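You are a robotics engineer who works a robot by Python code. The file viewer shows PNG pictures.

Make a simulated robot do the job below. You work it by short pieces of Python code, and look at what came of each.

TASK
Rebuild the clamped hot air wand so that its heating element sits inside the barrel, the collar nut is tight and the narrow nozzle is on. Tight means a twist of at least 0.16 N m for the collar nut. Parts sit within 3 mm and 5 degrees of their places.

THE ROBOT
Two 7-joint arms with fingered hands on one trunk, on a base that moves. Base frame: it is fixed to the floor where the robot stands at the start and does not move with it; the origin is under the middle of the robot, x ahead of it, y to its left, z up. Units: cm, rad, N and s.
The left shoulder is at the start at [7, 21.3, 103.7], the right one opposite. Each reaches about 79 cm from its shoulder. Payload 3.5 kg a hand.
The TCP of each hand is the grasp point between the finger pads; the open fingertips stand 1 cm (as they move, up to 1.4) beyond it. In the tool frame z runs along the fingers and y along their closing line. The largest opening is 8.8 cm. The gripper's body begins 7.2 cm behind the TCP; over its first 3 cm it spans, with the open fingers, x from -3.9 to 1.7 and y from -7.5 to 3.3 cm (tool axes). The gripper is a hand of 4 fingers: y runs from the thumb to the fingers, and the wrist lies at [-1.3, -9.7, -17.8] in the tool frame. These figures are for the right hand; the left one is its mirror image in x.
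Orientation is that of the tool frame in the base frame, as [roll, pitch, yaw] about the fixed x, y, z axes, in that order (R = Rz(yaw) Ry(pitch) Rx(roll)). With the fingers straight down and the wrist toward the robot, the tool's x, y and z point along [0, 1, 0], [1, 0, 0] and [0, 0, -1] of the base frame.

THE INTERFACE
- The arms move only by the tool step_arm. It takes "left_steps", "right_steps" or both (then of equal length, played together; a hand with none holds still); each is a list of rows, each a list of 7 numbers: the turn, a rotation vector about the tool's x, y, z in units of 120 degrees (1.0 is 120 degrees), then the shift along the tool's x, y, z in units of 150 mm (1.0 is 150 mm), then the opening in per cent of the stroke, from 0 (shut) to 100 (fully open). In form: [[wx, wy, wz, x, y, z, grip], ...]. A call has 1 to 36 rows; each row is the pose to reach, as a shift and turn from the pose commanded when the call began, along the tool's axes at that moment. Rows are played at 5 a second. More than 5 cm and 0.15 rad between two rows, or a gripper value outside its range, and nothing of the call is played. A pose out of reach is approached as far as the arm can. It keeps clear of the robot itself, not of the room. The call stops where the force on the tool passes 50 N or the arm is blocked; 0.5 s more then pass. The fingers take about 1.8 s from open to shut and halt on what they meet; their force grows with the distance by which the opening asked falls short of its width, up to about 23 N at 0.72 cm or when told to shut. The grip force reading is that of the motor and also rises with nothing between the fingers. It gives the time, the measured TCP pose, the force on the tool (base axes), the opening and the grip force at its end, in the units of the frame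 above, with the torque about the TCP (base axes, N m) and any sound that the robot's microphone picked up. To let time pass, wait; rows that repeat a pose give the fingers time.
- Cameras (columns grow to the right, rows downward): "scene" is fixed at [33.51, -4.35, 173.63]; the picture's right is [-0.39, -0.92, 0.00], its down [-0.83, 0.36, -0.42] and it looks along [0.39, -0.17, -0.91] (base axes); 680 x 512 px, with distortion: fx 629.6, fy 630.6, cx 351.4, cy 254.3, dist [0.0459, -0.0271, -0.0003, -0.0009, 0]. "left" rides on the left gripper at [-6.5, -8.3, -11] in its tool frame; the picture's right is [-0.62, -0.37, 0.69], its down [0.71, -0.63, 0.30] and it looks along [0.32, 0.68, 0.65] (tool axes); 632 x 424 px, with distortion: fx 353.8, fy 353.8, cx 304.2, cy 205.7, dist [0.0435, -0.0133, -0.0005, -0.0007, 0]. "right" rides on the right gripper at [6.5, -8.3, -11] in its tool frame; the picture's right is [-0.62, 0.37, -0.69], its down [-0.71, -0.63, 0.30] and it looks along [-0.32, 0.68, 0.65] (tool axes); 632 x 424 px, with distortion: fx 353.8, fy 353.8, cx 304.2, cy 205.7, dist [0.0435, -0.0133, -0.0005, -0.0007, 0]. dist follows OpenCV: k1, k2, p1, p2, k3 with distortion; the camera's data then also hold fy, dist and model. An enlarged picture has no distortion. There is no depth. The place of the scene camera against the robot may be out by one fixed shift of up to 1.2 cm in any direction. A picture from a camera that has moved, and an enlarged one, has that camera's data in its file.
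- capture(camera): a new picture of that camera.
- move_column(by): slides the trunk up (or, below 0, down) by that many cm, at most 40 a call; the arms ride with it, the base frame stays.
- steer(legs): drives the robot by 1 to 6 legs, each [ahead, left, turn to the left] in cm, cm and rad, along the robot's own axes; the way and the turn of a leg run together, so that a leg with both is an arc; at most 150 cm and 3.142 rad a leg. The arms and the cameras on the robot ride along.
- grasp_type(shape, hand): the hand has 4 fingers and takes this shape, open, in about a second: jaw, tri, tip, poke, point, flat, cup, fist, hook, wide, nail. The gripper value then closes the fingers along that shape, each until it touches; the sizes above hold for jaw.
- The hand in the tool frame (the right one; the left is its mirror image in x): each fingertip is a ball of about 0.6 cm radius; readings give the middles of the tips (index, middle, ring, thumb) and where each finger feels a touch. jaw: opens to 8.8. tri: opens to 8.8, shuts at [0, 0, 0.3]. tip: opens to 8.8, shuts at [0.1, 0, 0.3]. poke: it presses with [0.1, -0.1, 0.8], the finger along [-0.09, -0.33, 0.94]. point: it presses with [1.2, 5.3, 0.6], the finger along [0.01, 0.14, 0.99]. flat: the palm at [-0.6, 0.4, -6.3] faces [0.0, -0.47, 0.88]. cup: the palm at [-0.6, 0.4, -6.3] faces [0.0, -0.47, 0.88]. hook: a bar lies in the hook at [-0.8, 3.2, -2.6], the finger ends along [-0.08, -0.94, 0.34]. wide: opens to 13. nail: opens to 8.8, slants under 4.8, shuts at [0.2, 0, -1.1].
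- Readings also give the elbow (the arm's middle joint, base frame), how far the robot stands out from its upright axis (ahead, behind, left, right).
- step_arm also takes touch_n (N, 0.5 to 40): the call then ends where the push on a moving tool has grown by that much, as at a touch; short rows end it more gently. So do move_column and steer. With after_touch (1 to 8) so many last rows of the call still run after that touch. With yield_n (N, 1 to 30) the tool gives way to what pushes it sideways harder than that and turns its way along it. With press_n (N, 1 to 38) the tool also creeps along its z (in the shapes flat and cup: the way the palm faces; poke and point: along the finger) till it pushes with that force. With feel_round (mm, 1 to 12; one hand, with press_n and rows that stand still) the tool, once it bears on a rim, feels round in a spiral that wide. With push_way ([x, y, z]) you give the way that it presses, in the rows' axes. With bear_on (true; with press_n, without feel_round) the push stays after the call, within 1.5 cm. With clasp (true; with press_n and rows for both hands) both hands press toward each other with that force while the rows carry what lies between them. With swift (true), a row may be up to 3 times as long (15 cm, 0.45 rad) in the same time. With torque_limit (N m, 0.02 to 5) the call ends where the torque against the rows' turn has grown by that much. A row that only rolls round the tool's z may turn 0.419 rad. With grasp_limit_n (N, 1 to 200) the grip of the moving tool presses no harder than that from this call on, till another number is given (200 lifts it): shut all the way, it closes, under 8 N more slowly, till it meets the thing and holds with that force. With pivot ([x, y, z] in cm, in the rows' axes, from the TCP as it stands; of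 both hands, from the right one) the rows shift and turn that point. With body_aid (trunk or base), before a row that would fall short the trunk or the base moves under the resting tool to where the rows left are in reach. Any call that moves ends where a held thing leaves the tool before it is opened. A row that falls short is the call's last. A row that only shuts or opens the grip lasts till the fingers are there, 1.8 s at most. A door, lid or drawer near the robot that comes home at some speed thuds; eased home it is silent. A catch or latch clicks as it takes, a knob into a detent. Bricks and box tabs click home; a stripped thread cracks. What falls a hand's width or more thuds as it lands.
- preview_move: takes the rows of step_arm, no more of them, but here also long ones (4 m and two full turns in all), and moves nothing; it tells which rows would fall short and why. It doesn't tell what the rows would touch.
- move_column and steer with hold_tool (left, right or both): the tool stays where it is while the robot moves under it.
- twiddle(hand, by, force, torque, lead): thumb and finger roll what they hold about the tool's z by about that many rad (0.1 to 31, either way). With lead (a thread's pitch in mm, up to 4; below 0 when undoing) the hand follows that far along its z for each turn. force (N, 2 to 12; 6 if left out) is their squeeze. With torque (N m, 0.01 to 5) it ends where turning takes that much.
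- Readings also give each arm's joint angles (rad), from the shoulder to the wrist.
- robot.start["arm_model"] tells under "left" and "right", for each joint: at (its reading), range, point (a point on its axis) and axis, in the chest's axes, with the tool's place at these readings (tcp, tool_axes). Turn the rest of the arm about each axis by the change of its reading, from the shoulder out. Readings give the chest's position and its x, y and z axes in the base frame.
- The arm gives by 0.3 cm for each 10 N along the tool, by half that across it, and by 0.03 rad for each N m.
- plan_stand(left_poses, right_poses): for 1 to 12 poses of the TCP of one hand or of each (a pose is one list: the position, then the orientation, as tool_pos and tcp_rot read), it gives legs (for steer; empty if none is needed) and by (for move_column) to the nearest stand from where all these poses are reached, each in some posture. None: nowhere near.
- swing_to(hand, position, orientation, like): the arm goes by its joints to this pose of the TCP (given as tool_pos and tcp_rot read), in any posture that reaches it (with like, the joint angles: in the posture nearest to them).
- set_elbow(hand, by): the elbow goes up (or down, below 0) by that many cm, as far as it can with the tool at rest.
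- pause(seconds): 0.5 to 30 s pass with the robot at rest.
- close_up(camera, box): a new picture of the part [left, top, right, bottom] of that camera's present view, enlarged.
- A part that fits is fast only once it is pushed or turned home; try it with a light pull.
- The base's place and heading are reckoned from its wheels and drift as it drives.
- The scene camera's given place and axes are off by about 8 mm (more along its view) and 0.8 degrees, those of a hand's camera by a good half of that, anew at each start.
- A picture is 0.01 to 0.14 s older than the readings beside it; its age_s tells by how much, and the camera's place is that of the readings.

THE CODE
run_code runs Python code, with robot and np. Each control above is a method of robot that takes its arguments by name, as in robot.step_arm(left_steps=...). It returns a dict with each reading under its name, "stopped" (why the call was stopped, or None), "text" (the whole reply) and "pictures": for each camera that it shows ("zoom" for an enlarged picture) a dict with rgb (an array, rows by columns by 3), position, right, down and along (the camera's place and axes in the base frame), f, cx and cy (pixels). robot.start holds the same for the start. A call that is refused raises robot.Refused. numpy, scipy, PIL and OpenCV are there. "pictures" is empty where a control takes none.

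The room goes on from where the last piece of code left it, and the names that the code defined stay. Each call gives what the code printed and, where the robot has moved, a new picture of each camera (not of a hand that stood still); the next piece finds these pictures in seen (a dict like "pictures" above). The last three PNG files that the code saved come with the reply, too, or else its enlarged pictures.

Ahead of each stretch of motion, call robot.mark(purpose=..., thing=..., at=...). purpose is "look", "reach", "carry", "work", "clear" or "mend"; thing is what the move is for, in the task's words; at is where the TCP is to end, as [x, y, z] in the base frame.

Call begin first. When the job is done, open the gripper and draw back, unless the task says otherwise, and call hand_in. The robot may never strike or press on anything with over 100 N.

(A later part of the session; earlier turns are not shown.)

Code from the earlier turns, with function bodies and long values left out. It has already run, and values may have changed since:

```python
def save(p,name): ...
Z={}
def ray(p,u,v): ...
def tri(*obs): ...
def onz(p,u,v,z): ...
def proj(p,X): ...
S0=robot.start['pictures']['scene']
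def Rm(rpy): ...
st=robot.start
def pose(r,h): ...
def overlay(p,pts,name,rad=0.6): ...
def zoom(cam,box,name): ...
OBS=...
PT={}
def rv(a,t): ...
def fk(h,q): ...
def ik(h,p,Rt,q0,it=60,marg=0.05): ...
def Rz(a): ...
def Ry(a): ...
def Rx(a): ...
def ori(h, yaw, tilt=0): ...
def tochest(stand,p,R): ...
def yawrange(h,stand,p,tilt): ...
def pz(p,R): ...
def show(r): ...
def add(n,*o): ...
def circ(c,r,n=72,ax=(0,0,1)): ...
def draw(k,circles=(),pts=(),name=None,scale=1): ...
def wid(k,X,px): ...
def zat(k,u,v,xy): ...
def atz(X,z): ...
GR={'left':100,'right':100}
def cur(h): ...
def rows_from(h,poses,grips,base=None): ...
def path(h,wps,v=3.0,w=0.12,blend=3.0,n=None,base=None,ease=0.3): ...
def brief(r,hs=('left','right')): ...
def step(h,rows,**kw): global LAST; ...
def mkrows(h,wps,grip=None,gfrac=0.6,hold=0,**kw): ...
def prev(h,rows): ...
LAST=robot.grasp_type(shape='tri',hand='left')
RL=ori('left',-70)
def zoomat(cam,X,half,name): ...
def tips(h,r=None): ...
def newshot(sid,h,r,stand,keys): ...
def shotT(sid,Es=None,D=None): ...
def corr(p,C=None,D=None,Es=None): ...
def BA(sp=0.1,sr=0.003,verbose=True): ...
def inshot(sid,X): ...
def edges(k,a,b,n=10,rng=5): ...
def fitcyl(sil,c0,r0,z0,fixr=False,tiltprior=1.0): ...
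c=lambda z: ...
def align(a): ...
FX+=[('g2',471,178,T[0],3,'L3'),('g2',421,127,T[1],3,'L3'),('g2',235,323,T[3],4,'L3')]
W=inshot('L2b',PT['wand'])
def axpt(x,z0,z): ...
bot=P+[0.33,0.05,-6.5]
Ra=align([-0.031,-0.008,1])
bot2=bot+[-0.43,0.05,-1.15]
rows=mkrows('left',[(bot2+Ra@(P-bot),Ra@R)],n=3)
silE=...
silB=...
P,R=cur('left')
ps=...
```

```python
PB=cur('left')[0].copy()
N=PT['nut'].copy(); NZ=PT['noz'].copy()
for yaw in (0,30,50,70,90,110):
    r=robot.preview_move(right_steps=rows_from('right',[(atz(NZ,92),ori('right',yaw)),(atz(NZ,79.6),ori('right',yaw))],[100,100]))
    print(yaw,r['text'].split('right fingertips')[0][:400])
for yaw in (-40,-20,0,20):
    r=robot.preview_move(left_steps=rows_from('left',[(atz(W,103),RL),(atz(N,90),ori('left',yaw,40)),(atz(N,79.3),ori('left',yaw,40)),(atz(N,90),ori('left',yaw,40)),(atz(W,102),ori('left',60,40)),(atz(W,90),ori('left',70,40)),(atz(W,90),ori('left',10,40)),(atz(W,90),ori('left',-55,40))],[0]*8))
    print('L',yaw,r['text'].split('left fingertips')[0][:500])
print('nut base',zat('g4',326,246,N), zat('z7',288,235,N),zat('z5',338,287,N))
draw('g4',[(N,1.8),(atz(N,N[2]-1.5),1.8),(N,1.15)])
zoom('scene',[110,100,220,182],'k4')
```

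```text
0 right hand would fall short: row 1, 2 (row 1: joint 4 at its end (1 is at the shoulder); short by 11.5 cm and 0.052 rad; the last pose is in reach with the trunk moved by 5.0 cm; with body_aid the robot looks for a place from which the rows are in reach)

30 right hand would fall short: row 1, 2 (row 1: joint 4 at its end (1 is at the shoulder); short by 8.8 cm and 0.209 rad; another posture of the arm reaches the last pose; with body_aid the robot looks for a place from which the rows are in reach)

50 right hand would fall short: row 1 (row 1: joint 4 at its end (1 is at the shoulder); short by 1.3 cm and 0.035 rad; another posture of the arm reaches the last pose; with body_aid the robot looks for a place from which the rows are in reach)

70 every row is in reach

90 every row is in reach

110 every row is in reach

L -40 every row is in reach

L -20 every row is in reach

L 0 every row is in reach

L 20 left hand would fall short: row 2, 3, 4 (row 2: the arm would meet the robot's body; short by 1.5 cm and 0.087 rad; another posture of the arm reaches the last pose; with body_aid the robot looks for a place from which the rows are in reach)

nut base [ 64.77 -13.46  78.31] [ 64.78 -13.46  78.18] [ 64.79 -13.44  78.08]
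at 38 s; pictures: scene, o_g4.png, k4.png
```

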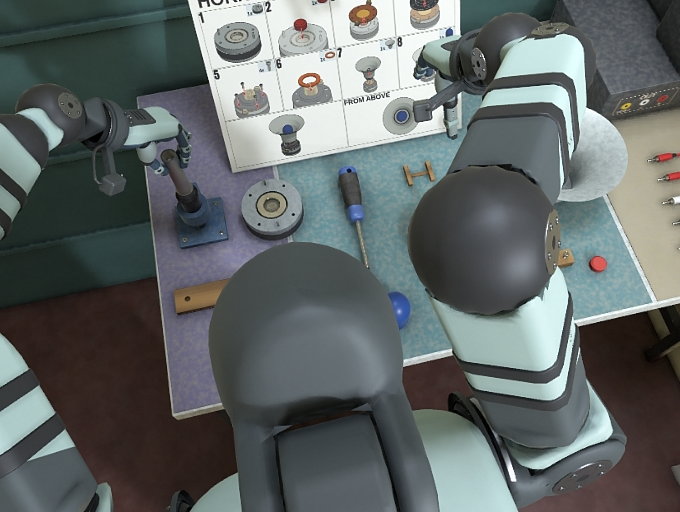

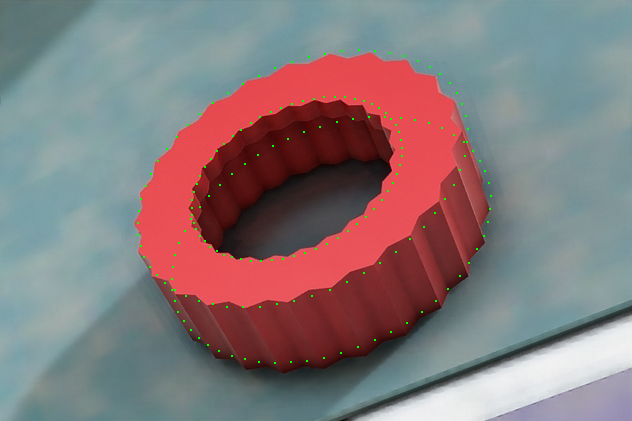

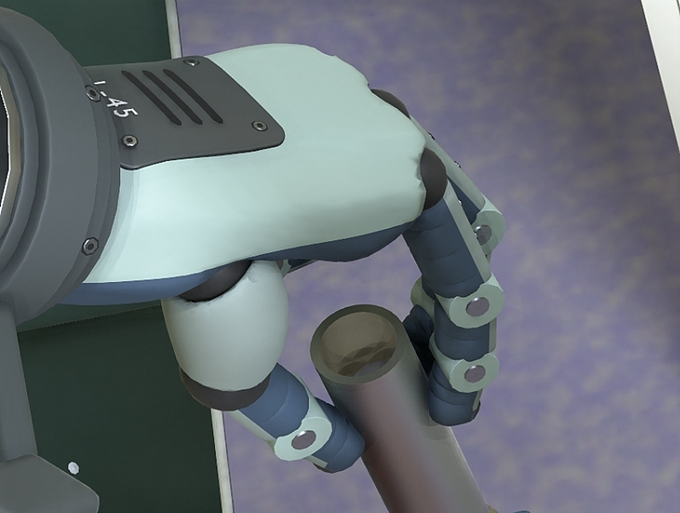

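```python
def camat(h,P,R):
    p=dict(robot.start['pictures'][h]); P0,R0=pose(st,h)
    p['position']=P+R@R0.T@(p['position']-P0)
    for k in ('right','down','along'): p[k]=R@R0.T@p[k]
    p['cam']=h; return p
for z in (90,95,100):
    for yaw in (60,70,80,90):
        p=camat('right',atz(NZ,z),ori('right',yaw))
        print(z,yaw,[proj(p,X).round().tolist() for X in (N,atz(W,100),atz(W,90),NZ)])
print('horn',onz(corr(S0|{'cam':'scene'}),567,152,92).round(1),tri((corr(S0|{'cam':'scene'}),558,166),(corr(S0|{'cam':'scene','position':np.array([0,0,0.])}),0,0))[0] if 0 else '')
print('horn base',onz(corr(S0|{'cam':'scene'}),548,186,78.4).round(1),[onz(corr(S0|{'cam':'scene'}),567,152,z).round(1) for z in (85,88,90)])
```

```text
90 60 [[282.0, 101.0], [556.0, 32.0], [469.0, 80.0], [201.0, 293.0]]
90 70 [[307.0, 129.0], [583.0, 94.0], [493.0, 132.0], [201.0, 293.0]]
90 80 [[327.0, 158.0], [610.0, 156.0], [516.0, 185.0], [201.0, 293.0]]
90 90 [[345.0, 189.0], [639.0, 220.0], [538.0, 241.0], [201.0, 293.0]]
95 60 [[251.0, 124.0], [509.0, 58.0], [434.0, 98.0], [161.0, 305.0]]
95 70 [[275.0, 149.0], [535.0, 114.0], [458.0, 147.0], [161.0, 305.0]]
95 80 [[295.0, 176.0], [559.0, 172.0], [478.0, 197.0], [161.0, 305.0]]
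95 90 [[311.0, 203.0], [584.0, 232.0], [498.0, 250.0], [161.0, 305.0]]
100 60 [[226.0, 144.0], [469.0, 80.0], [404.0, 115.0], [132.0, 313.0]]
100 70 [[249.0, 166.0], [493.0, 132.0], [426.0, 160.0], [132.0, 313.0]]
100 80 [[268.0, 190.0], [516.0, 185.0], [446.0, 207.0], [132.0, 313.0]]
100 90 [[283.0, 216.0], [538.0, 241.0], [463.0, 257.0], [132.0, 313.0]]
horn [ 70.7 -56.3  92. ] 
horn base [ 72.3 -58.3  78.4] [array([ 74. , -60.8,  85. ]), array([ 72.6, -58.9,  88. ]), array([ 71.7, -57.6,  90. ])]
at 38 s; pictures: none, as the robot has not moved
```

```python
def both(lrows,rrows,**kw):
    global LAST
    r=robot.step_arm(left_steps=lrows,right_steps=rrows,**kw); LAST=r; GR['left']=lrows[-1][6]; GR['right']=rrows[-1][6]; brief(r); return r
TILT=40; RN=ori('left',-5,TILT)
def plan():
    P,R=cur('left')
    lr=mkrows('left',[(P+[0,0,6.0],R),([79,-6,102],ori('left',-45,10)),(atz(N,87),RN)],grip=60,v=2.8,blend=1.8)
    rr=mkrows('right',[([69,-35,104],ori('right',35)),([61,-35,98],ori('right',57))],n=len(lr),blend=4)
    return lr,rr
lr,rr=plan(); print(len(lr))
pr=robot.preview_move(left_steps=lr,right_steps=rr); print(pr['text'])
if 'every row is in reach' in pr['text']:
    robot.mark(purpose='clear',thing='barrel',at=[PB[0],PB[1],103])
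    step('left',[[0,0,0,0,0,0,44]])
    robot.mark(purpose='reach',thing='collar nut',at=[N[0],N[1],79.4])
    lr,rr=plan(); both(lr,rr)
    LAST=robot.grasp_type(shape='tip',hand='left'); GR['left']=100; brief(LAST,('left',))
    zoomat('right',cur('left')[0]+[0,1,3],90,'l1'); zoom('left',[100,100,500,368],'l2'); zoomat('right',atz(W,95),60,'l3')
```

```text
21
every row is in reach
left fingertips at the last pose, as now bent (base frame): [[65.8, -14.6, 87.3], [66.0, -13.3, 86.4], [64.8, -8.4, 89.9], [63.3, -13.5, 86.8]]
right fingertips at the last pose, as now bent (base frame): [[63.1, -30.6, 97.7], [64.4, -31.3, 97.6], [65.5, -32.1, 97.9], [58.2, -39.2, 97.8]]
stopped: None t 39.6 chest [30.2, -4.07, 111.08]
left [89.29 -0.91 97.12] z-axis [-0.031 -0.013 -0.999] F [0.1, 0.3, 0.5] T [-0.05, -0.02, 0.0] w 3.82 g 0.1 [[-0.66, 2.44, 0.31], [0.72, 2.48, 0.31], [2.07, -0.59, -4.71], [0.05, -2.61, 0.29]]
left_mean force: [0.0, 0.0, 0.34]
right_mean force: [-0.18, 0.08, 0.03]
left joints allow a turn about the tool's z of: [0.698, -1.92]
stopped: None t 45.0 chest [29.99, -4.31, 111.21]
left [ 64.83 -13.39  86.91] z-axis [-0.061 -0.638 -0.767] F [1.1, -0.9, -0.4] T [0.03, 0.01, 0.03] w 5.27 g 0.0 [[-0.68, 3.24, 0.27], [0.73, 3.2, 0.33], [2.07, -0.59, -4.71], [-0.08, -3.29, 0.34]]
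right [ 60.93 -35.13  97.83] z-axis [ 0.003 -0.    -1.   ] F [0.5, -0.5, 0.3] T [0.0, 0.01, 0.0] w 8.77 g 0.1 [[0.47, 4.9, 0.22], [-0.9, 5.01, 0.32], [-2.28, 4.98, 0.01], [0.01, -4.99, 0.08]]
left joints allow a turn about the tool's z of: [0.0, 0.0]
right joints allow a turn about the tool's z of: [0.349, -1.92]
stopped: None t 45.9 chest [29.99, -4.33, 111.21]
left [ 64.84 -13.41  86.9 ] z-axis [-0.061 -0.638 -0.767] F [0.0, 0.4, 0.7] T [0.0, 0.03, 0.0] w 8.5 g 0.0 [[-0.06, 4.7, 0.33], [0.67, -0.36, -3.76], [2.07, -0.59, -4.71], [0.03, -4.99, 0.16]]
at 46 s; pictures: scene, right, left, l1.png, l2.png, l3.png
```

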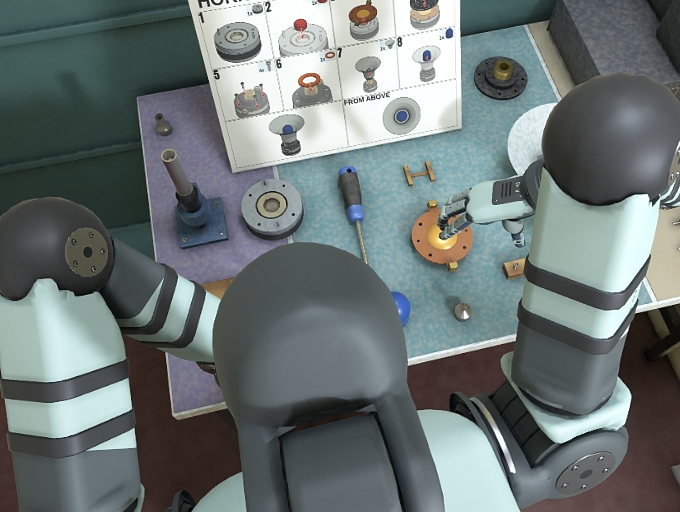

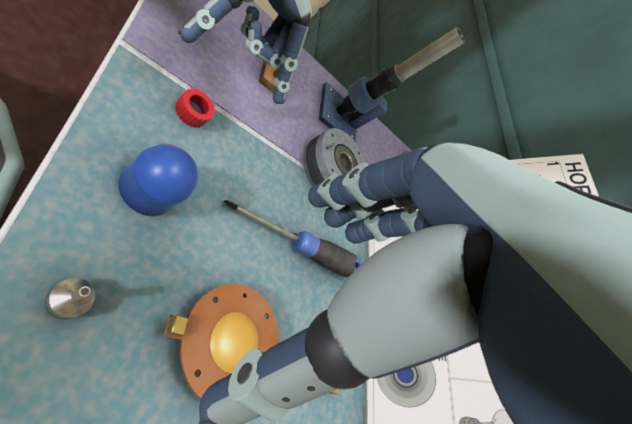

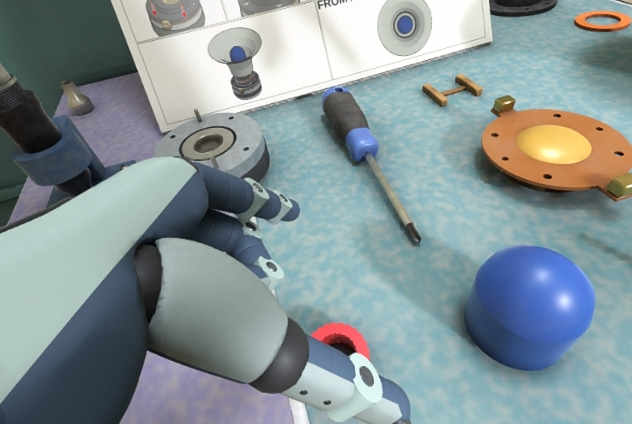

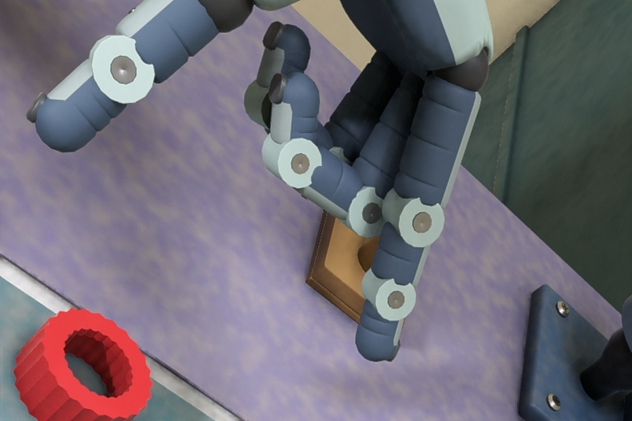

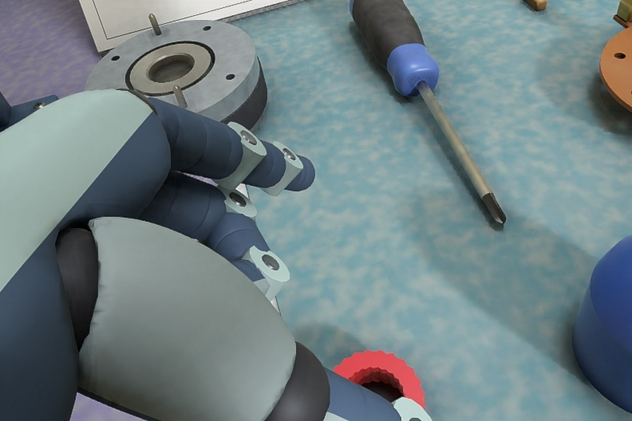

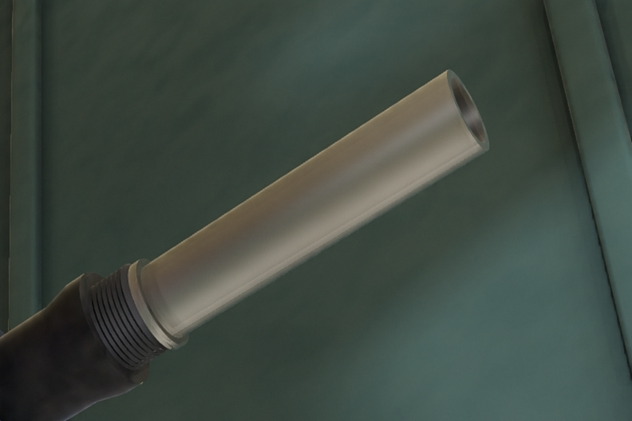

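```python
P,R=cur('left')
def tl(X): return (R.T@(np.array(X)-P)).round(2)
for n,a,b in (('midDIP',(300,164),(270,263)),('midPIP',(372,213),(238,199)),('idxPIP',(422,222),(249,137)),('idxDIP',(396,299),(289,155)),('idxtip',(377,341),(297,174))):
    X,e=tri((corr(Z['l1']),*a),(corr(Z['l2']),*b)); print(n,tl(X),e)
def onplane(k,u,v,x):
    o,d=ray(corr(Z[k]),u,v); o=R.T@(o-P); d=R.T@d; return (o+d*(x-o[0])/d[0]).round(2)
print('mid tip',onplane('l1',299,93,.67),'ring tip',onplane('l1',290,43,2.07),'thumb',onplane('l1',62,127,0))
print('mid DIP outer',onplane('l1',283,183,.7),'mid PIP outer',onplane('l1',365,238,.7),'mid link',onplane('l1',325,210,.7),'ring DIP',onplane('l1',246,105,2.1))
print('palm',onplane('l1',380,52,-1),onplane('l1',345,15,-1),onplane('l1',410,72,-1))
zoom('right',[150,0,330,135],'l4')
```

```text
midDIP [ 0.21  0.44 -2.43] [0.11, 0.11]
midPIP [ 0.3   2.81 -2.55] [0.08, 0.08]
idxPIP [-1.19  3.48 -3.04] [0.08, 0.08]
idxDIP [-0.83  4.17 -1.04] [0.06, 0.06]
idxtip [-0.06  4.73  0.19] [0.05, 0.05]
mid tip [ 0.67 -0.46 -3.78] ring tip [ 2.07 -0.86 -4.77] thumb [ 0.   -5.04  0.28]
mid DIP outer [ 0.7   0.37 -1.75] mid PIP outer [ 0.7   3.1  -1.88] mid link [ 0.7   1.72 -1.84] ring DIP [ 2.1  -1.03 -2.86]
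palm [-1.    0.2  -5.56] [-1.   -0.98 -5.67] [-1.    1.11 -5.67]
at 46 s; pictures: l4.png
```

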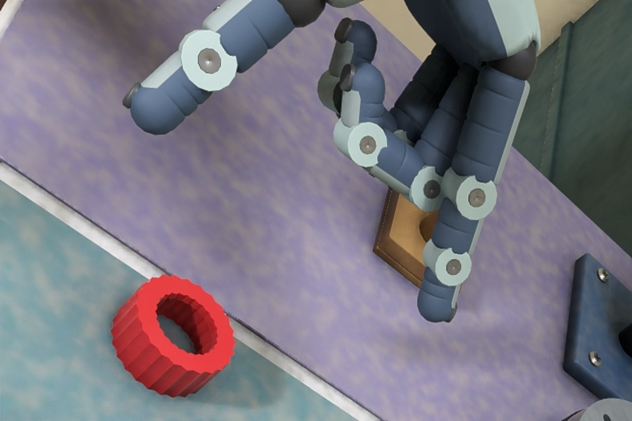

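```python
zoom('left',[290,300,400,374],'l5'); zoomat('right',N,40,'l6'); zoomat('right',NZ,45,'l7')
for k in ('l5','l6'): draw(k,[(N,1.8),(N,1.15),(atz(N,78.4),1.8)])
draw('l7',[(NZ,.33),(atz(NZ,80.03),1.32),(atz(NZ,78.5),1.32)])
```

```text
at 46 s; pictures: o_l5.png, o_l6.png, o_l7.png
```

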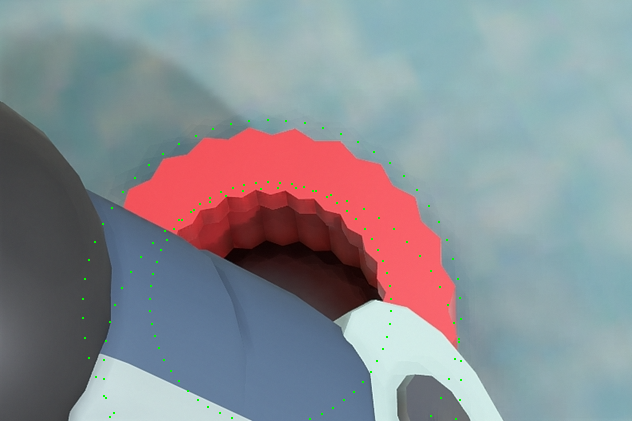

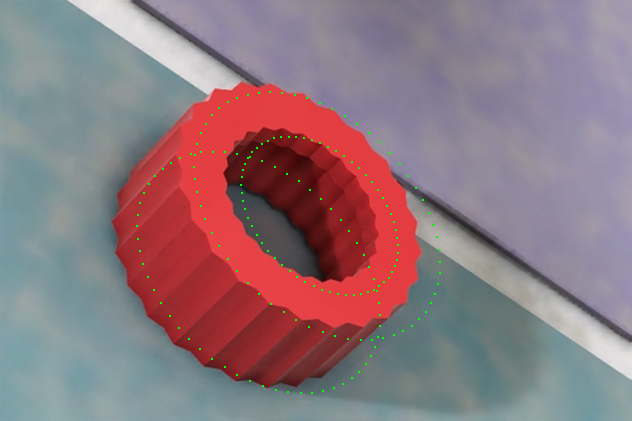

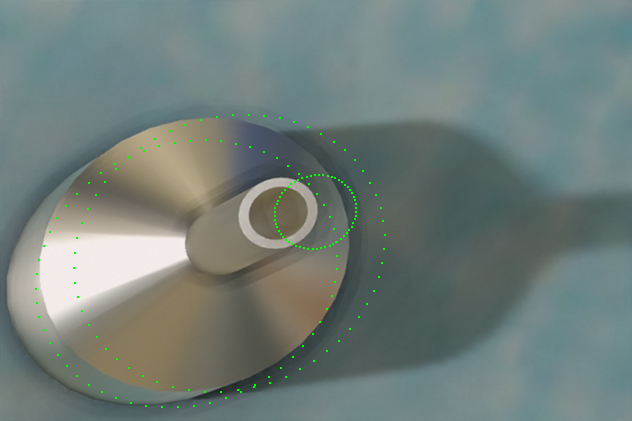

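```python
zoom('right',[300,20,480,140],'l8')
newshot('L4','left',LAST,1,['l2','l5']); newshot('R2','right',LAST,1,['l1','l3','l4','l6','l7','l8'])
add('nut',('l5',271,313),('l6',299,205)); add('noz',('l7',278,213)); add('nozc',('l7',194,255))
add('sFR',('l1',554,402)); add('sFL',('l1',562,308))
add('m1',('l2',115,58)); add('m2',('l2',207,41)); add('m3',('l2',230,77))
T=tips('left')
FX+=[('l1',377,341,T[0],2.5,'L4'),('l1',299,93,T[1],3,'L4'),('l1',290,43,T[2],3,'L4'),('l1',62,127,T[3],3,'L4'),('l2',297,174,T[0],2.5,'L4')]
BA(sp=0.15,sr=0.004)
for n in ('wand','nut','noz','nozc','matFL','sFL'): print(n,PT[n].round(2),inshot('L4',PT[n]).round(2),inshot('R2',PT[n]).round(2))
```

```text
cost 47.189582464780855
scene [0.26 0.38 0.34] [ 0.04 -0.07  0.72]
left [-0.29 -0.44  0.22] [-0.08 -0.05  0.09]
right [-0.02 -0.29  0.77] [-0.03  0.   -0.08]
[ 0.225 -0.05   0.007  0.002]
L0 [ 0.03 -0.01 -0.1 ] [ 0.09  0.06 -0.07]
R0 [-0.02  0.01  0.13] [0.15 0.07 0.14]
L1 [ 0.04 -0.11 -0.04] [ 0.02 -0.01 -0.07]
R1 [-0.12 -0.02  0.07] [-0.15 -0.12 -0.1 ]
L2 [-0.01 -0.01 -0.01] [ 0.01 -0.04  0.13]
L3 [-0.04  0.05 -0.04] [-0.08  0.18  0.08]
L2b [-0.01  0.06 -0.  ] [0.07 0.01 0.02]
L4 [ 0.02 -0.03  0.04] [ 0.   -0.13  0.07]
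R2 [ 0.12  0.05 -0.01] [-0.03 -0.06 -0.06]
[('m2', 'l2', [-0.3, -12.4]), ('fix', 'tleft', [-10.9, 1.5]), ('fix', 'tleft', [-5.9, -8.2]), ('fix', 'tleft', [-2.6, -5.4]), ('fix', 'tl2', [-39.0, -23.2]), ('fix', 'tright', [-3.8, -4.9]), ('fix', 'tright', [-6.2, 1.3]), ('fix', 'tr2', [5.7, -20.8]), ('fix', 'ts', [-0.1, 3.8]), ('fix', 'b5', [8.9, -4.2]), ('fix', 'b5', [1.3, -6.6]), ('fix', 'c4', [2.2, 5.5]), ('fix', 'c4', [2.1, 12.5]), ('fix', 'c4', [-6.0, -9.6]), ('fix', 'c2', [-4.5, -0.6]), ('fix', 'c2', [0.7, -2.8]), ('fix', 'g2', [6.2, 1.0]), ('fix', 'g2', [2.7, 1.3]), ('fix', 'l1', [-4.1, 0.2]), ('fix', 'l1', [3.0, 3.3]), ('fix', 'l1', [-1.8, -7.9]), ('fix', 'l2', [3.6, 2.3])]
wand [89.28 -0.81 90.19] [89.27 -0.81 90.1 ] [89.11 -0.83 90.19]
nut [ 64.68 -13.45  79.93] [ 64.64 -13.41  79.89] [ 64.52 -13.48  79.94]
noz [ 57.36 -33.55  82.59] [ 57.3  -33.51  82.57] [ 57.22 -33.6   82.6 ]
nozc [ 57.35 -33.58  79.94] [ 57.28 -33.54  79.92] [ 57.21 -33.62  79.95]
matFL [60.79 12.54 78.88] [60.78 12.58 78.85] [60.6  12.5  78.91]
sFL [87.41  2.59 79.13] [87.39  2.59 79.04] [87.23  2.58 79.13]
at 46 s; pictures: l8.png
```

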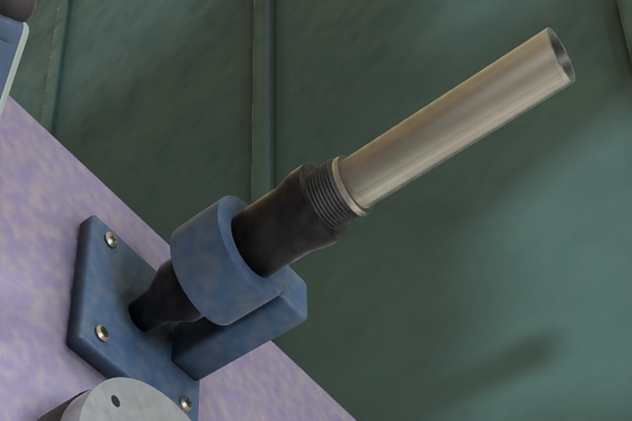

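```python
OBS['m2']=[o for o in OBS['m2'] if o[0]!='l2']
TILT=42; RN=ori('left',-5,TILT); PC=np.array([0,0,0.33])
N=inshot('L4',PT['nut'])
rows=mkrows('left',[(atz(N,80.6)-RN@PC,RN)],grip=58,v=1.8,gfrac=0.9)
r=step('left',rows)
P,R=cur('left'); print('pinch',(P+R@PC).round(2),[t.round(2) for t in tips('left')])
zoomat('left',N,90,'m1'); zoomat('right',N,50,'m2')
draw('m1',[(N,1.8),(N,1.15)],tips('left'),name='m1.png'); Z['m2']['shot']='R2'; draw('m2',[(PT['nut'],1.8)],tips('left'),name='m2.png')
```

```text
stopped: None t 47.4 chest [29.99, -4.35, 111.19]
left [ 64.5  -13.14  80.87] z-axis [-0.056 -0.665 -0.745] F [0.2, -0.1, -0.4] T [-0.02, -0.03, 0.01] w 5.8 g 0.9 [[0.04, 3.17, 0.47], [0.73, -0.38, -3.91], [2.07, -0.59, -4.71], [-0.02, -3.49, 0.35]]
left joints allow a turn about the tool's z of: [0.0, 0.0]
pinch [ 64.48 -13.36  80.62] [array([ 67.63, -13.69,  80.49]), array([64.39, -9.97, 83.29]), array([64.31, -8.42, 82.99]), array([ 61.  , -13.09,  80.62])]
at 47 s; pictures: scene, left, m1.png, m2.png
```

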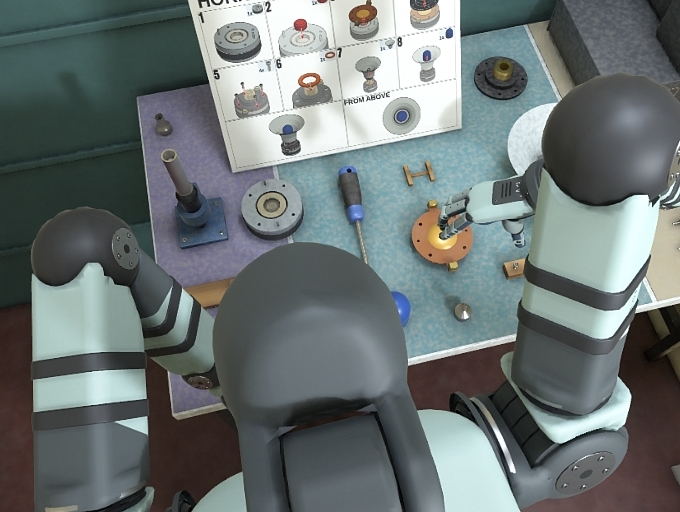

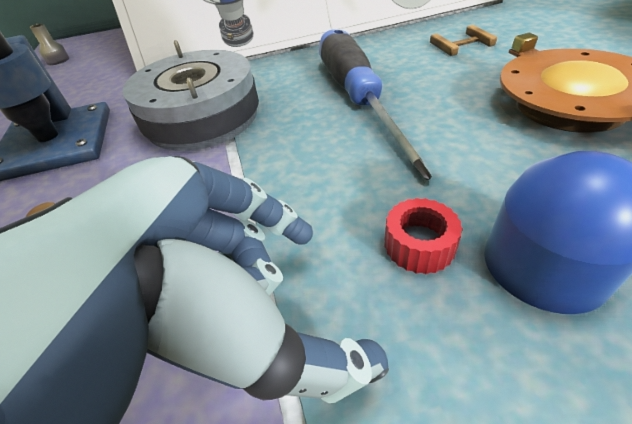

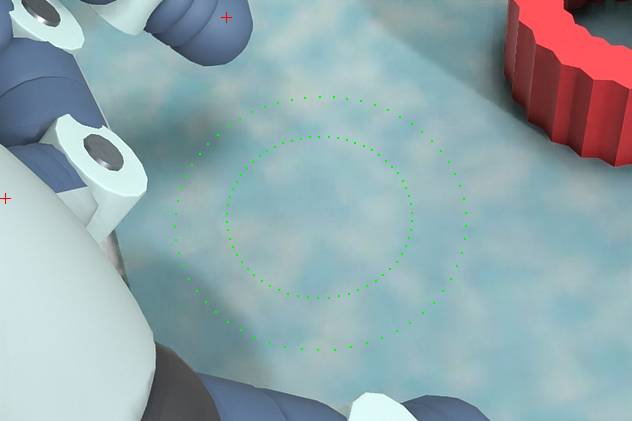

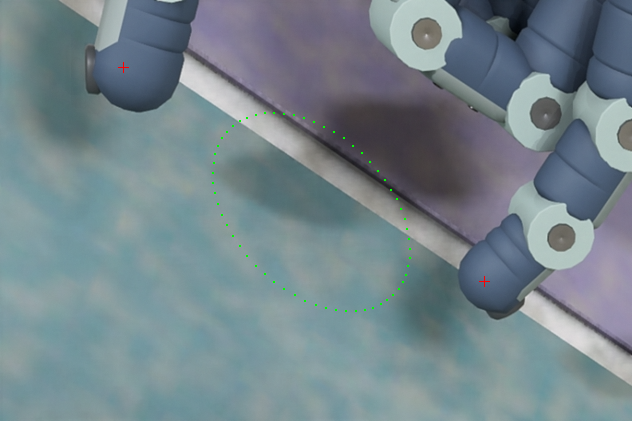

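```python
print(r['text'])
zoom('left',[360,175,490,285],'n1'); zoom('right',[100,90,280,230],'n2')
for k in ('n2',): Z[k]['shot']='R2'
pr=robot.capture(camera='right')['pictures']['right']; save(pr,'n3.png')
print(onz(corr(seen['left']|{'cam':'left'}),424,219,79.89))
print([ [round(v,3) for v in x] for x in rows])
```

```text
time_s: 47.4
left_tool_pos: [64.5, -13.14, 80.87]
left_tcp_rot: [3.141, 0.731, 1.486]
left_wrist_force: [0.2, -0.1, -0.4]
left_ft_torque: [-0.02, -0.03, 0.01]
left_gripper_width: 5.8
left_grasp_force: 0.9
left_shape: tip
left_fingertips: [[0.04, 3.17, 0.47], [0.73, -0.38, -3.91], [2.07, -0.59, -4.71], [-0.02, -3.49, 0.35]]
left_joint angles: [1.958, -0.157, 0.408, 2.292, -0.312, 1.134, 0.183]
left_elbow: [65.78, 8.41, 119.92]
right_tool_pos: [60.92, -35.16, 97.82]
right_tcp_rot: [3.14, 0.003, 2.563]
right_wrist_force: [-0.6, 0.3, -0.2]
right_ft_torque: [-0.02, -0.02, -0.01]
right_gripper_width: 8.77
right_grasp_force: 0.0
right_shape: jaw
right_fingertips: [[0.47, 4.9, 0.22], [-0.9, 5.01, 0.32], [-2.28, 4.98, 0.01], [0.01, -4.99, 0.08]]
right_joint angles: [2.7, 0.033, -0.969, 2.321, -1.134, -0.525, -1.429]
right_elbow: [48.72, -30.23, 136.97]
left joints allow a turn about the tool's z of: [0.0, 0.0]
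trunk travel left (down, up): [-67.5, 16.5]
robot x, y, heading: [29.54, -4.05, -0.081]
stands out: [42.2, 26.5, 27.2, 45.2]
chest position: [29.99, -4.35, 111.19]
chest axes: [[0.9967, -0.0817, -0.0025], [0.0817, 0.9967, 0.0012], [0.0024, -0.0014, 1.0]]
[ 65.69270253 -19.28686383  79.89      ]
[[-0.0, -0.002, -0.0, 0.026, -0.001, 0.029, 90.667], [-0.001, -0.006, -0.0, 0.096, -0.004, 0.108, 81.333], [-0.002, -0.011, -0.001, 0.173, -0.008, 0.194, 72.0], [-0.002, -0.016, -0.001, 0.244, -0.011, 0.273, 62.667], [-0.002, -0.018, -0.001, 0.269, -0.012, 0.301, 58.0]]
at 47 s; pictures: n1.png, n2.png, n3.png
```

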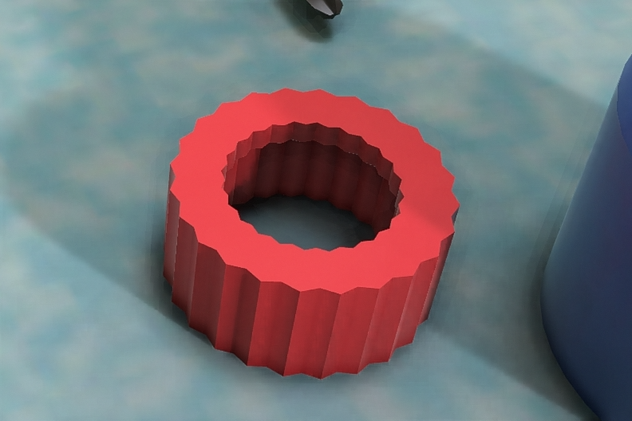

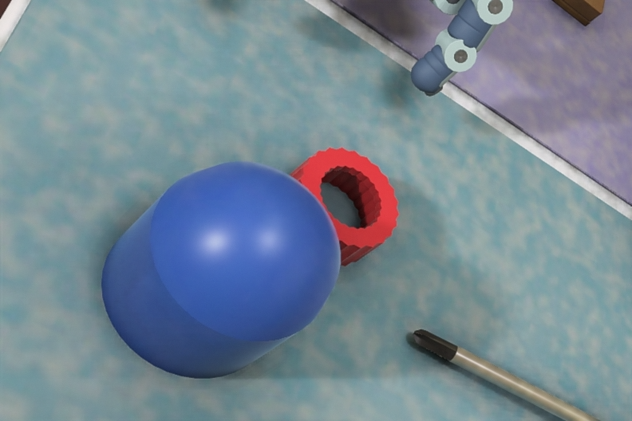

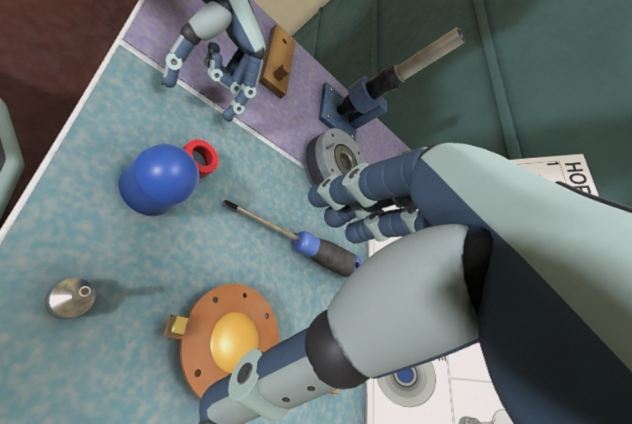

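```python
sl=corr(seen['left']|{'cam':'left'}) if 'left' in seen else None
pl=robot.capture(camera='left')['pictures']['left']|{'cam':'left'}; sl=corr(pl)
print('nut',tri((corr(Z['n1']),313,186),(corr(Z['n2']),346,197)), onz(corr(Z['n1']),313,186,79.89).round(2))
print('driver tip',onz(sl,428,181,78.6).round(1), onz(corr(Z['n2']),410,333,78.6).round(1))
plug=onz(corr(Z['n2']),200,285,78.3); print('plug base',plug.round(1),wid('n2',plug,196)/2, zat('n2',262,235,plug), onz(sl,487,256,78.3).round(1))
N=onz(corr(Z['n1']),313,186,79.89)
for yaw in (-15,-5,5):
    Rn=ori('left',yaw,TILT)
    pr=robot.preview_move(left_steps=rows_from('left',[(atz(N,80.4)-Rn@PC,Rn),(atz(N,79.25)-Rn@PC,Rn),(atz(N,88)-Rn@PC,Rn)],[58]*3)); print(yaw,pr['text'])
draw('n1',[(N,1.8),(N,1.15),(atz(N,78.3),1.8)])
```

```text
nut (array([ 65.51, -19.15,  79.77]), [0.02, 0.02]) [ 65.46 -19.08  79.89]
driver tip [ 68.8 -22.4  78.6] [ 68.9 -22.7  78.6]
plug base [ 61.8 -23.   78.3] 2.958965982243639 [ 61.82 -23.04  82.41] [ 63.2 -21.3  78.3]
-15 every row is in reach
left fingertips at the last pose, as now bent (base frame): [[68.6, -20.0, 88.0], [66.0, -15.8, 90.7], [66.2, -14.2, 90.3], [62.3, -18.2, 88.0]]
-5 every row is in reach
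left fingertips at the last pose, as now bent (base frame): [[68.7, -19.4, 88.0], [65.4, -15.7, 90.7], [65.4, -14.2, 90.3], [62.2, -18.8, 88.0]]
5 every row is in reach
left fingertips at the last pose, as now bent (base frame): [[68.7, -18.9, 88.0], [64.8, -15.8, 90.7], [64.5, -14.3, 90.3], [62.2, -19.4, 88.0]]
at 47 s; pictures: scene, o_n1.png
```

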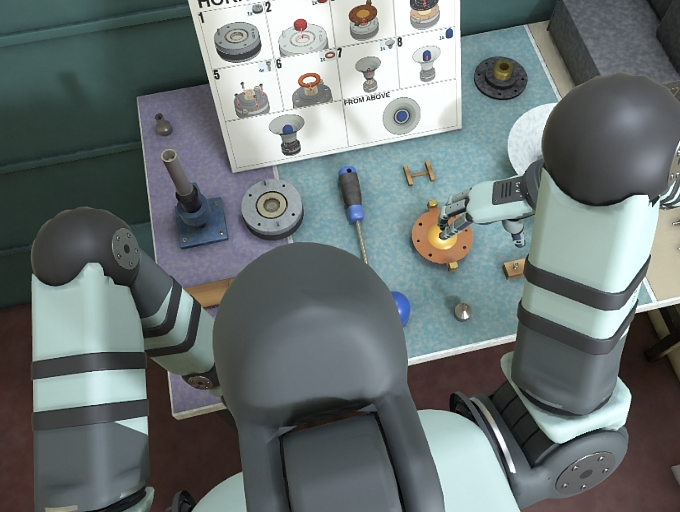

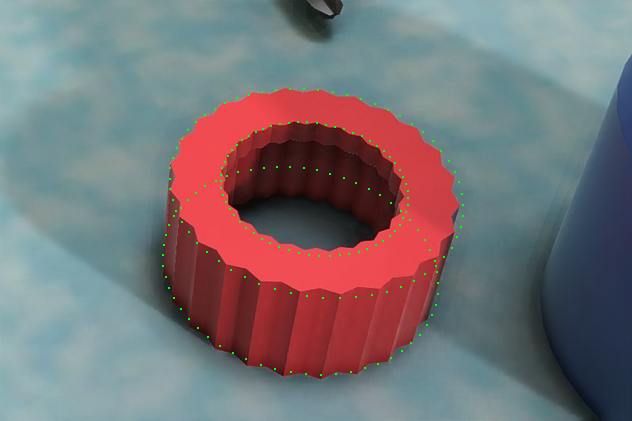

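```python
N=np.array([65.49,-19.12,79.82]); RN=ori('left',-15,TILT)
robot.mark(purpose='mend',thing='collar nut',at=list((atz(N,79.2)-RN@PC).round(2)))
rows=mkrows('left',[(np.array([66.0,-16.6,80.7])-RN@PC,RN),(atz(N,79.6)-RN@PC,RN)],grip=58,v=0.9,w=0.06,blend=1.2,ease=0.2)
print(len(rows))
r=step('left',rows,touch_n=3)
P,R=cur('left'); print('pinch',(P+R@PC).round(2),[t.round(2) for t in tips('left')])
zoomat('left',N,100,'m1'); zoomat('right',N,50,'m2')
draw('m1',[(N,1.8),(N,1.15)],tips('left'),name='m1.png'); Z['m2']['shot']='R2'; draw('m2',[(N,1.8)],tips('left'),name='m2.png')
```

```text
9
stopped: None t 50.7 chest [29.95, -4.28, 110.98]
left [ 65.63 -18.99  79.77] z-axis [-0.17  -0.644 -0.746] F [0.6, 0.1, 0.2] T [-0.02, -0.01, 0.01] w 5.33 g 0.1 [[0.02, 3.12, 0.46], [0.73, -0.38, -3.91], [2.11, -0.59, -4.6], [0.07, -3.23, 0.28]]
left joints allow a turn about the tool's z of: [3.142, -4.189]
pinch [ 65.57 -19.2   79.52] [array([ 68.57, -20.07,  79.41]), array([ 66.06, -15.85,  82.2 ]), array([ 66.24, -14.35,  81.8 ]), array([ 62.47, -18.3 ,  79.52])]
at 51 s; pictures: scene, left, m1.png, m2.png
```

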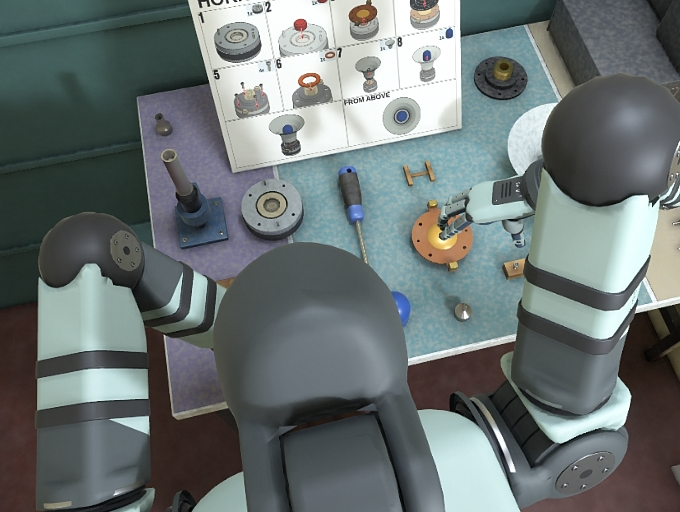

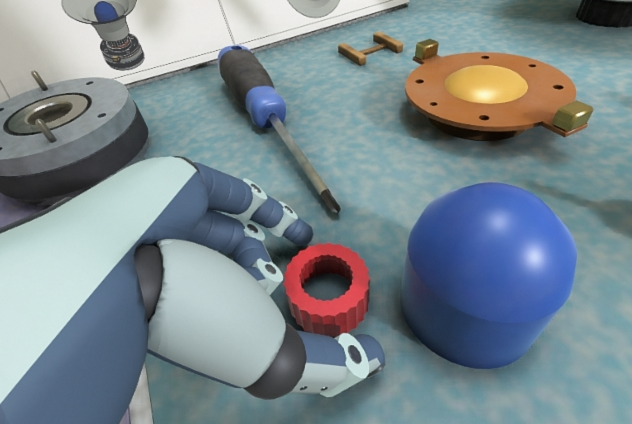

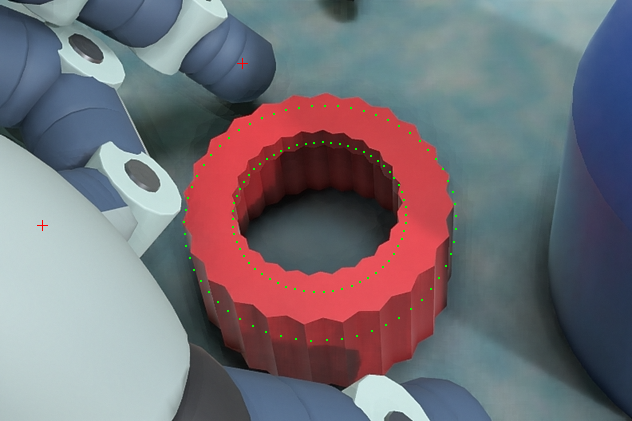

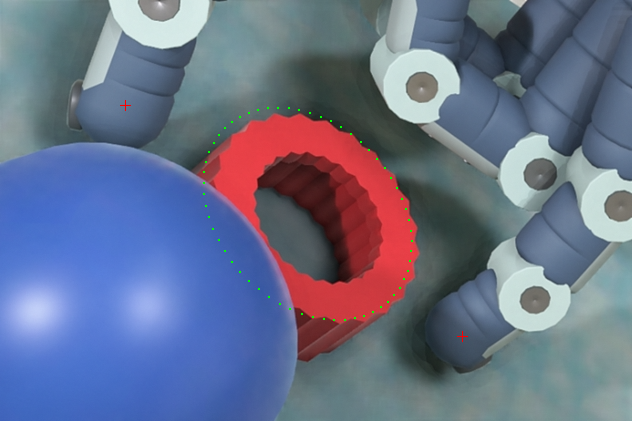

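```python
X,e=tri((corr(Z['m1']),318,203),(corr(Z['m2']),317,218)); print(X,e)
print('dia',wid('m1',X,269), 'onz',onz(corr(Z['m1']),318,203,79.85).round(2),onz(corr(Z['m1']),318,203,80.0).round(2))
print('index',tri((corr(Z['m1']),238,66),(corr(Z['m2']),462,336)))
print('tool axes',R.round(2))
draw('m1',[(X,1.78),(X,1.1),(X-[0,0,1.6],1.78)]); draw('m2',[(X,1.78),(X,1.1),(X-[0,0,1.6],1.78)])
```

```text
[ 65.58 -19.19  79.87] [0.01, 0.01]
dia 3.5820234102099615 onz [ 65.6  -19.2   79.85] [ 65.52 -19.15  80.  ]
index (array([ 68.63, -20.02,  79.34]), [0.01, 0.01])
tool axes [[ 0.19  0.97 -0.17]
 [ 0.72 -0.25 -0.64]
 [-0.67 -0.   -0.75]]
at 51 s; pictures: o_m1.png, o_m2.png
```

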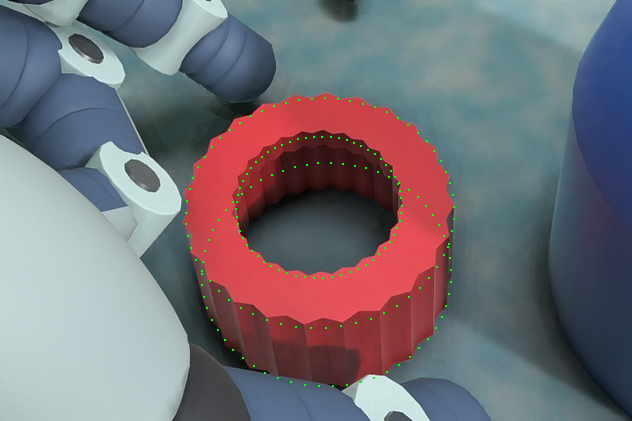

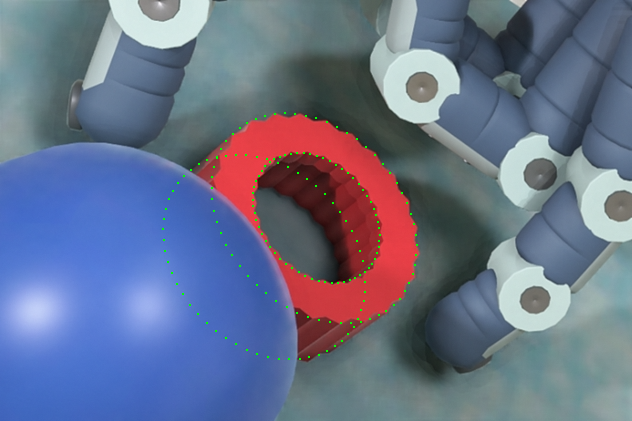

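```python
robot.mark(purpose='reach',thing='collar nut',at=list((P+[0,0,-0.27]).round(2)))
P,R=cur('left')
rows=rows_from('left',[(P+[0,0,-0.27],R)]*2,[52,0])
r=step('left',rows,grasp_limit_n=12)
P,R=cur('left'); print('pinch',(P+R@PC).round(2),[t.round(2) for t in tips('left')])
zoomat('left',N,100,'m3'); zoomat('right',N,50,'m4'); Z['m4']['shot']='R2'
```

```text
stopped: None t 52.5 chest [29.95, -4.26, 110.98]
left [ 65.5  -19.02  79.46] z-axis [-0.17  -0.644 -0.746] F [-0.3, -0.1, 0.5] T [-0.03, 0.01, 0.02] w 2.8 g 12.3 [[0.13, 1.94, 0.26], [0.75, -0.33, -4.33], [2.06, -0.48, -4.94], [-0.02, -2.26, 0.31]]
left_touch: [[0.16, 1.64, 0.35], -, -, [-0.21, -1.83, 0.25]]
left joints allow a turn about the tool's z of: [3.142, -4.189]
pinch [ 65.44 -19.23  79.21] [array([ 67.36, -19.59,  79.18]), array([ 66.06, -15.61,  82.19]), array([ 66.26, -14.23,  81.77]), array([ 63.26, -18.66,  79.25])]
at 52 s; pictures: scene, left, m3.png, m4.png
```

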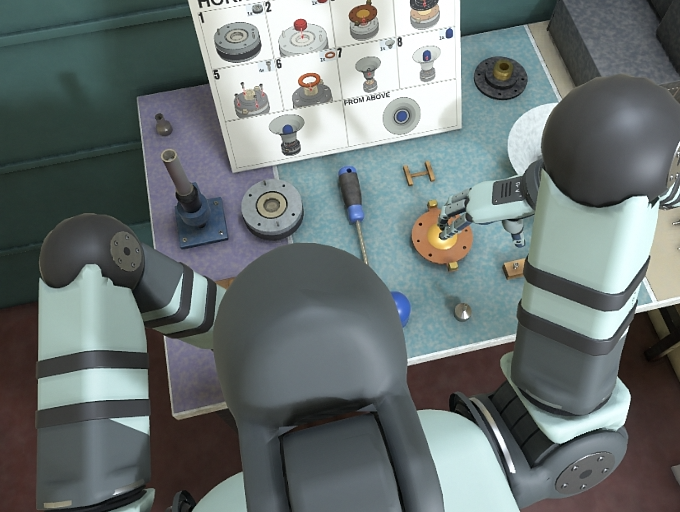

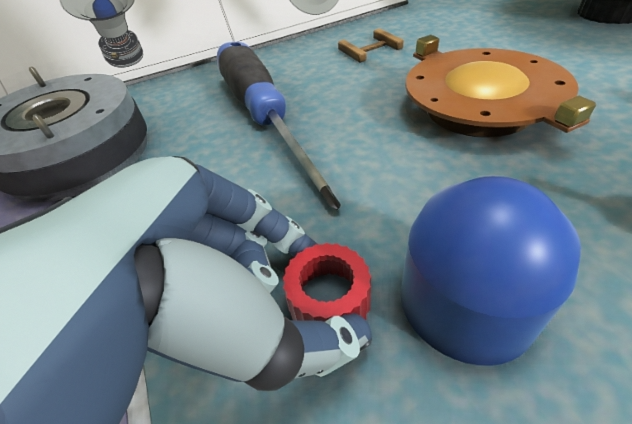

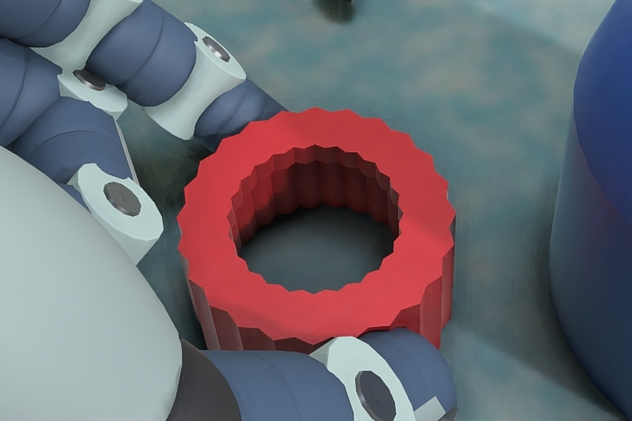

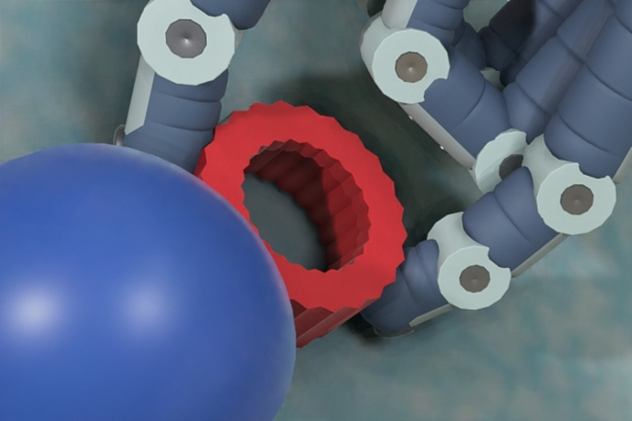

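```python
X,e=tri((corr(Z['m3']),316,219),(corr(Z['m4']),307,206)); print(X,e)
P,R=cur('left'); NT=R.T@(X-P); print('nut top in tool',NT.round(2))
W=np.array([89.22,-0.82,90.2])
robot.mark(purpose='carry',thing='collar nut',at=list((atz(W,91.2)-RN@NT).round(2)))
rows=mkrows('left',[(P+[0,0.3,7],RN),(np.array([79,-7.5,102.0])-RN@NT,RN),(atz(W,102.0)-RN@NT,RN)],v=2.6,blend=2.5,ease=0.3)
pr=prev('left',rows); print(len(rows))
if 'every row is in reach' in pr['text']:
    r=step('left',rows)
    zoomat('left',atz(W,100.3),100,'p1'); zoomat('right',atz(W,100),50,'p2'); Z['p2']['shot']='R2'; zoomat('scene',atz(W,100),45,'p3')
```

```text
[ 65.41 -19.02  79.86] [0.01, 0.01]
nut top in tool [-0.28 -0.09 -0.28]
preview: every row is in reach
left fingertips at the last pose, as now bent (base frame): [[91.2, -1.3, 101.4], [90.0, 2.7, 104.5], [90.1, 4.2, 104.0], [87.2, -0.3, 101.5]]
24
stopped: None t 57.7 chest [30.16, -4.11, 111.11]
left [ 89.39  -0.7  101.7 ] z-axis [-0.172 -0.652 -0.738] F [-0.2, -0.2, -0.1] T [0.04, -0.04, 0.02] w 2.65 g 11.6 [[0.06, 1.97, 0.33], [0.71, -0.2, -4.93], [2.09, -0.27, -5.55], [0.06, -2.22, 0.25]]
left_touch: [[0.11, 1.65, 0.3], -, -, [-0.05, -1.89, 0.29]]
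left joints allow a turn about the tool's z of: [1.396, -2.094]
at 58 s; pictures: scene, left, p1.png, p2.png, p3.png
```

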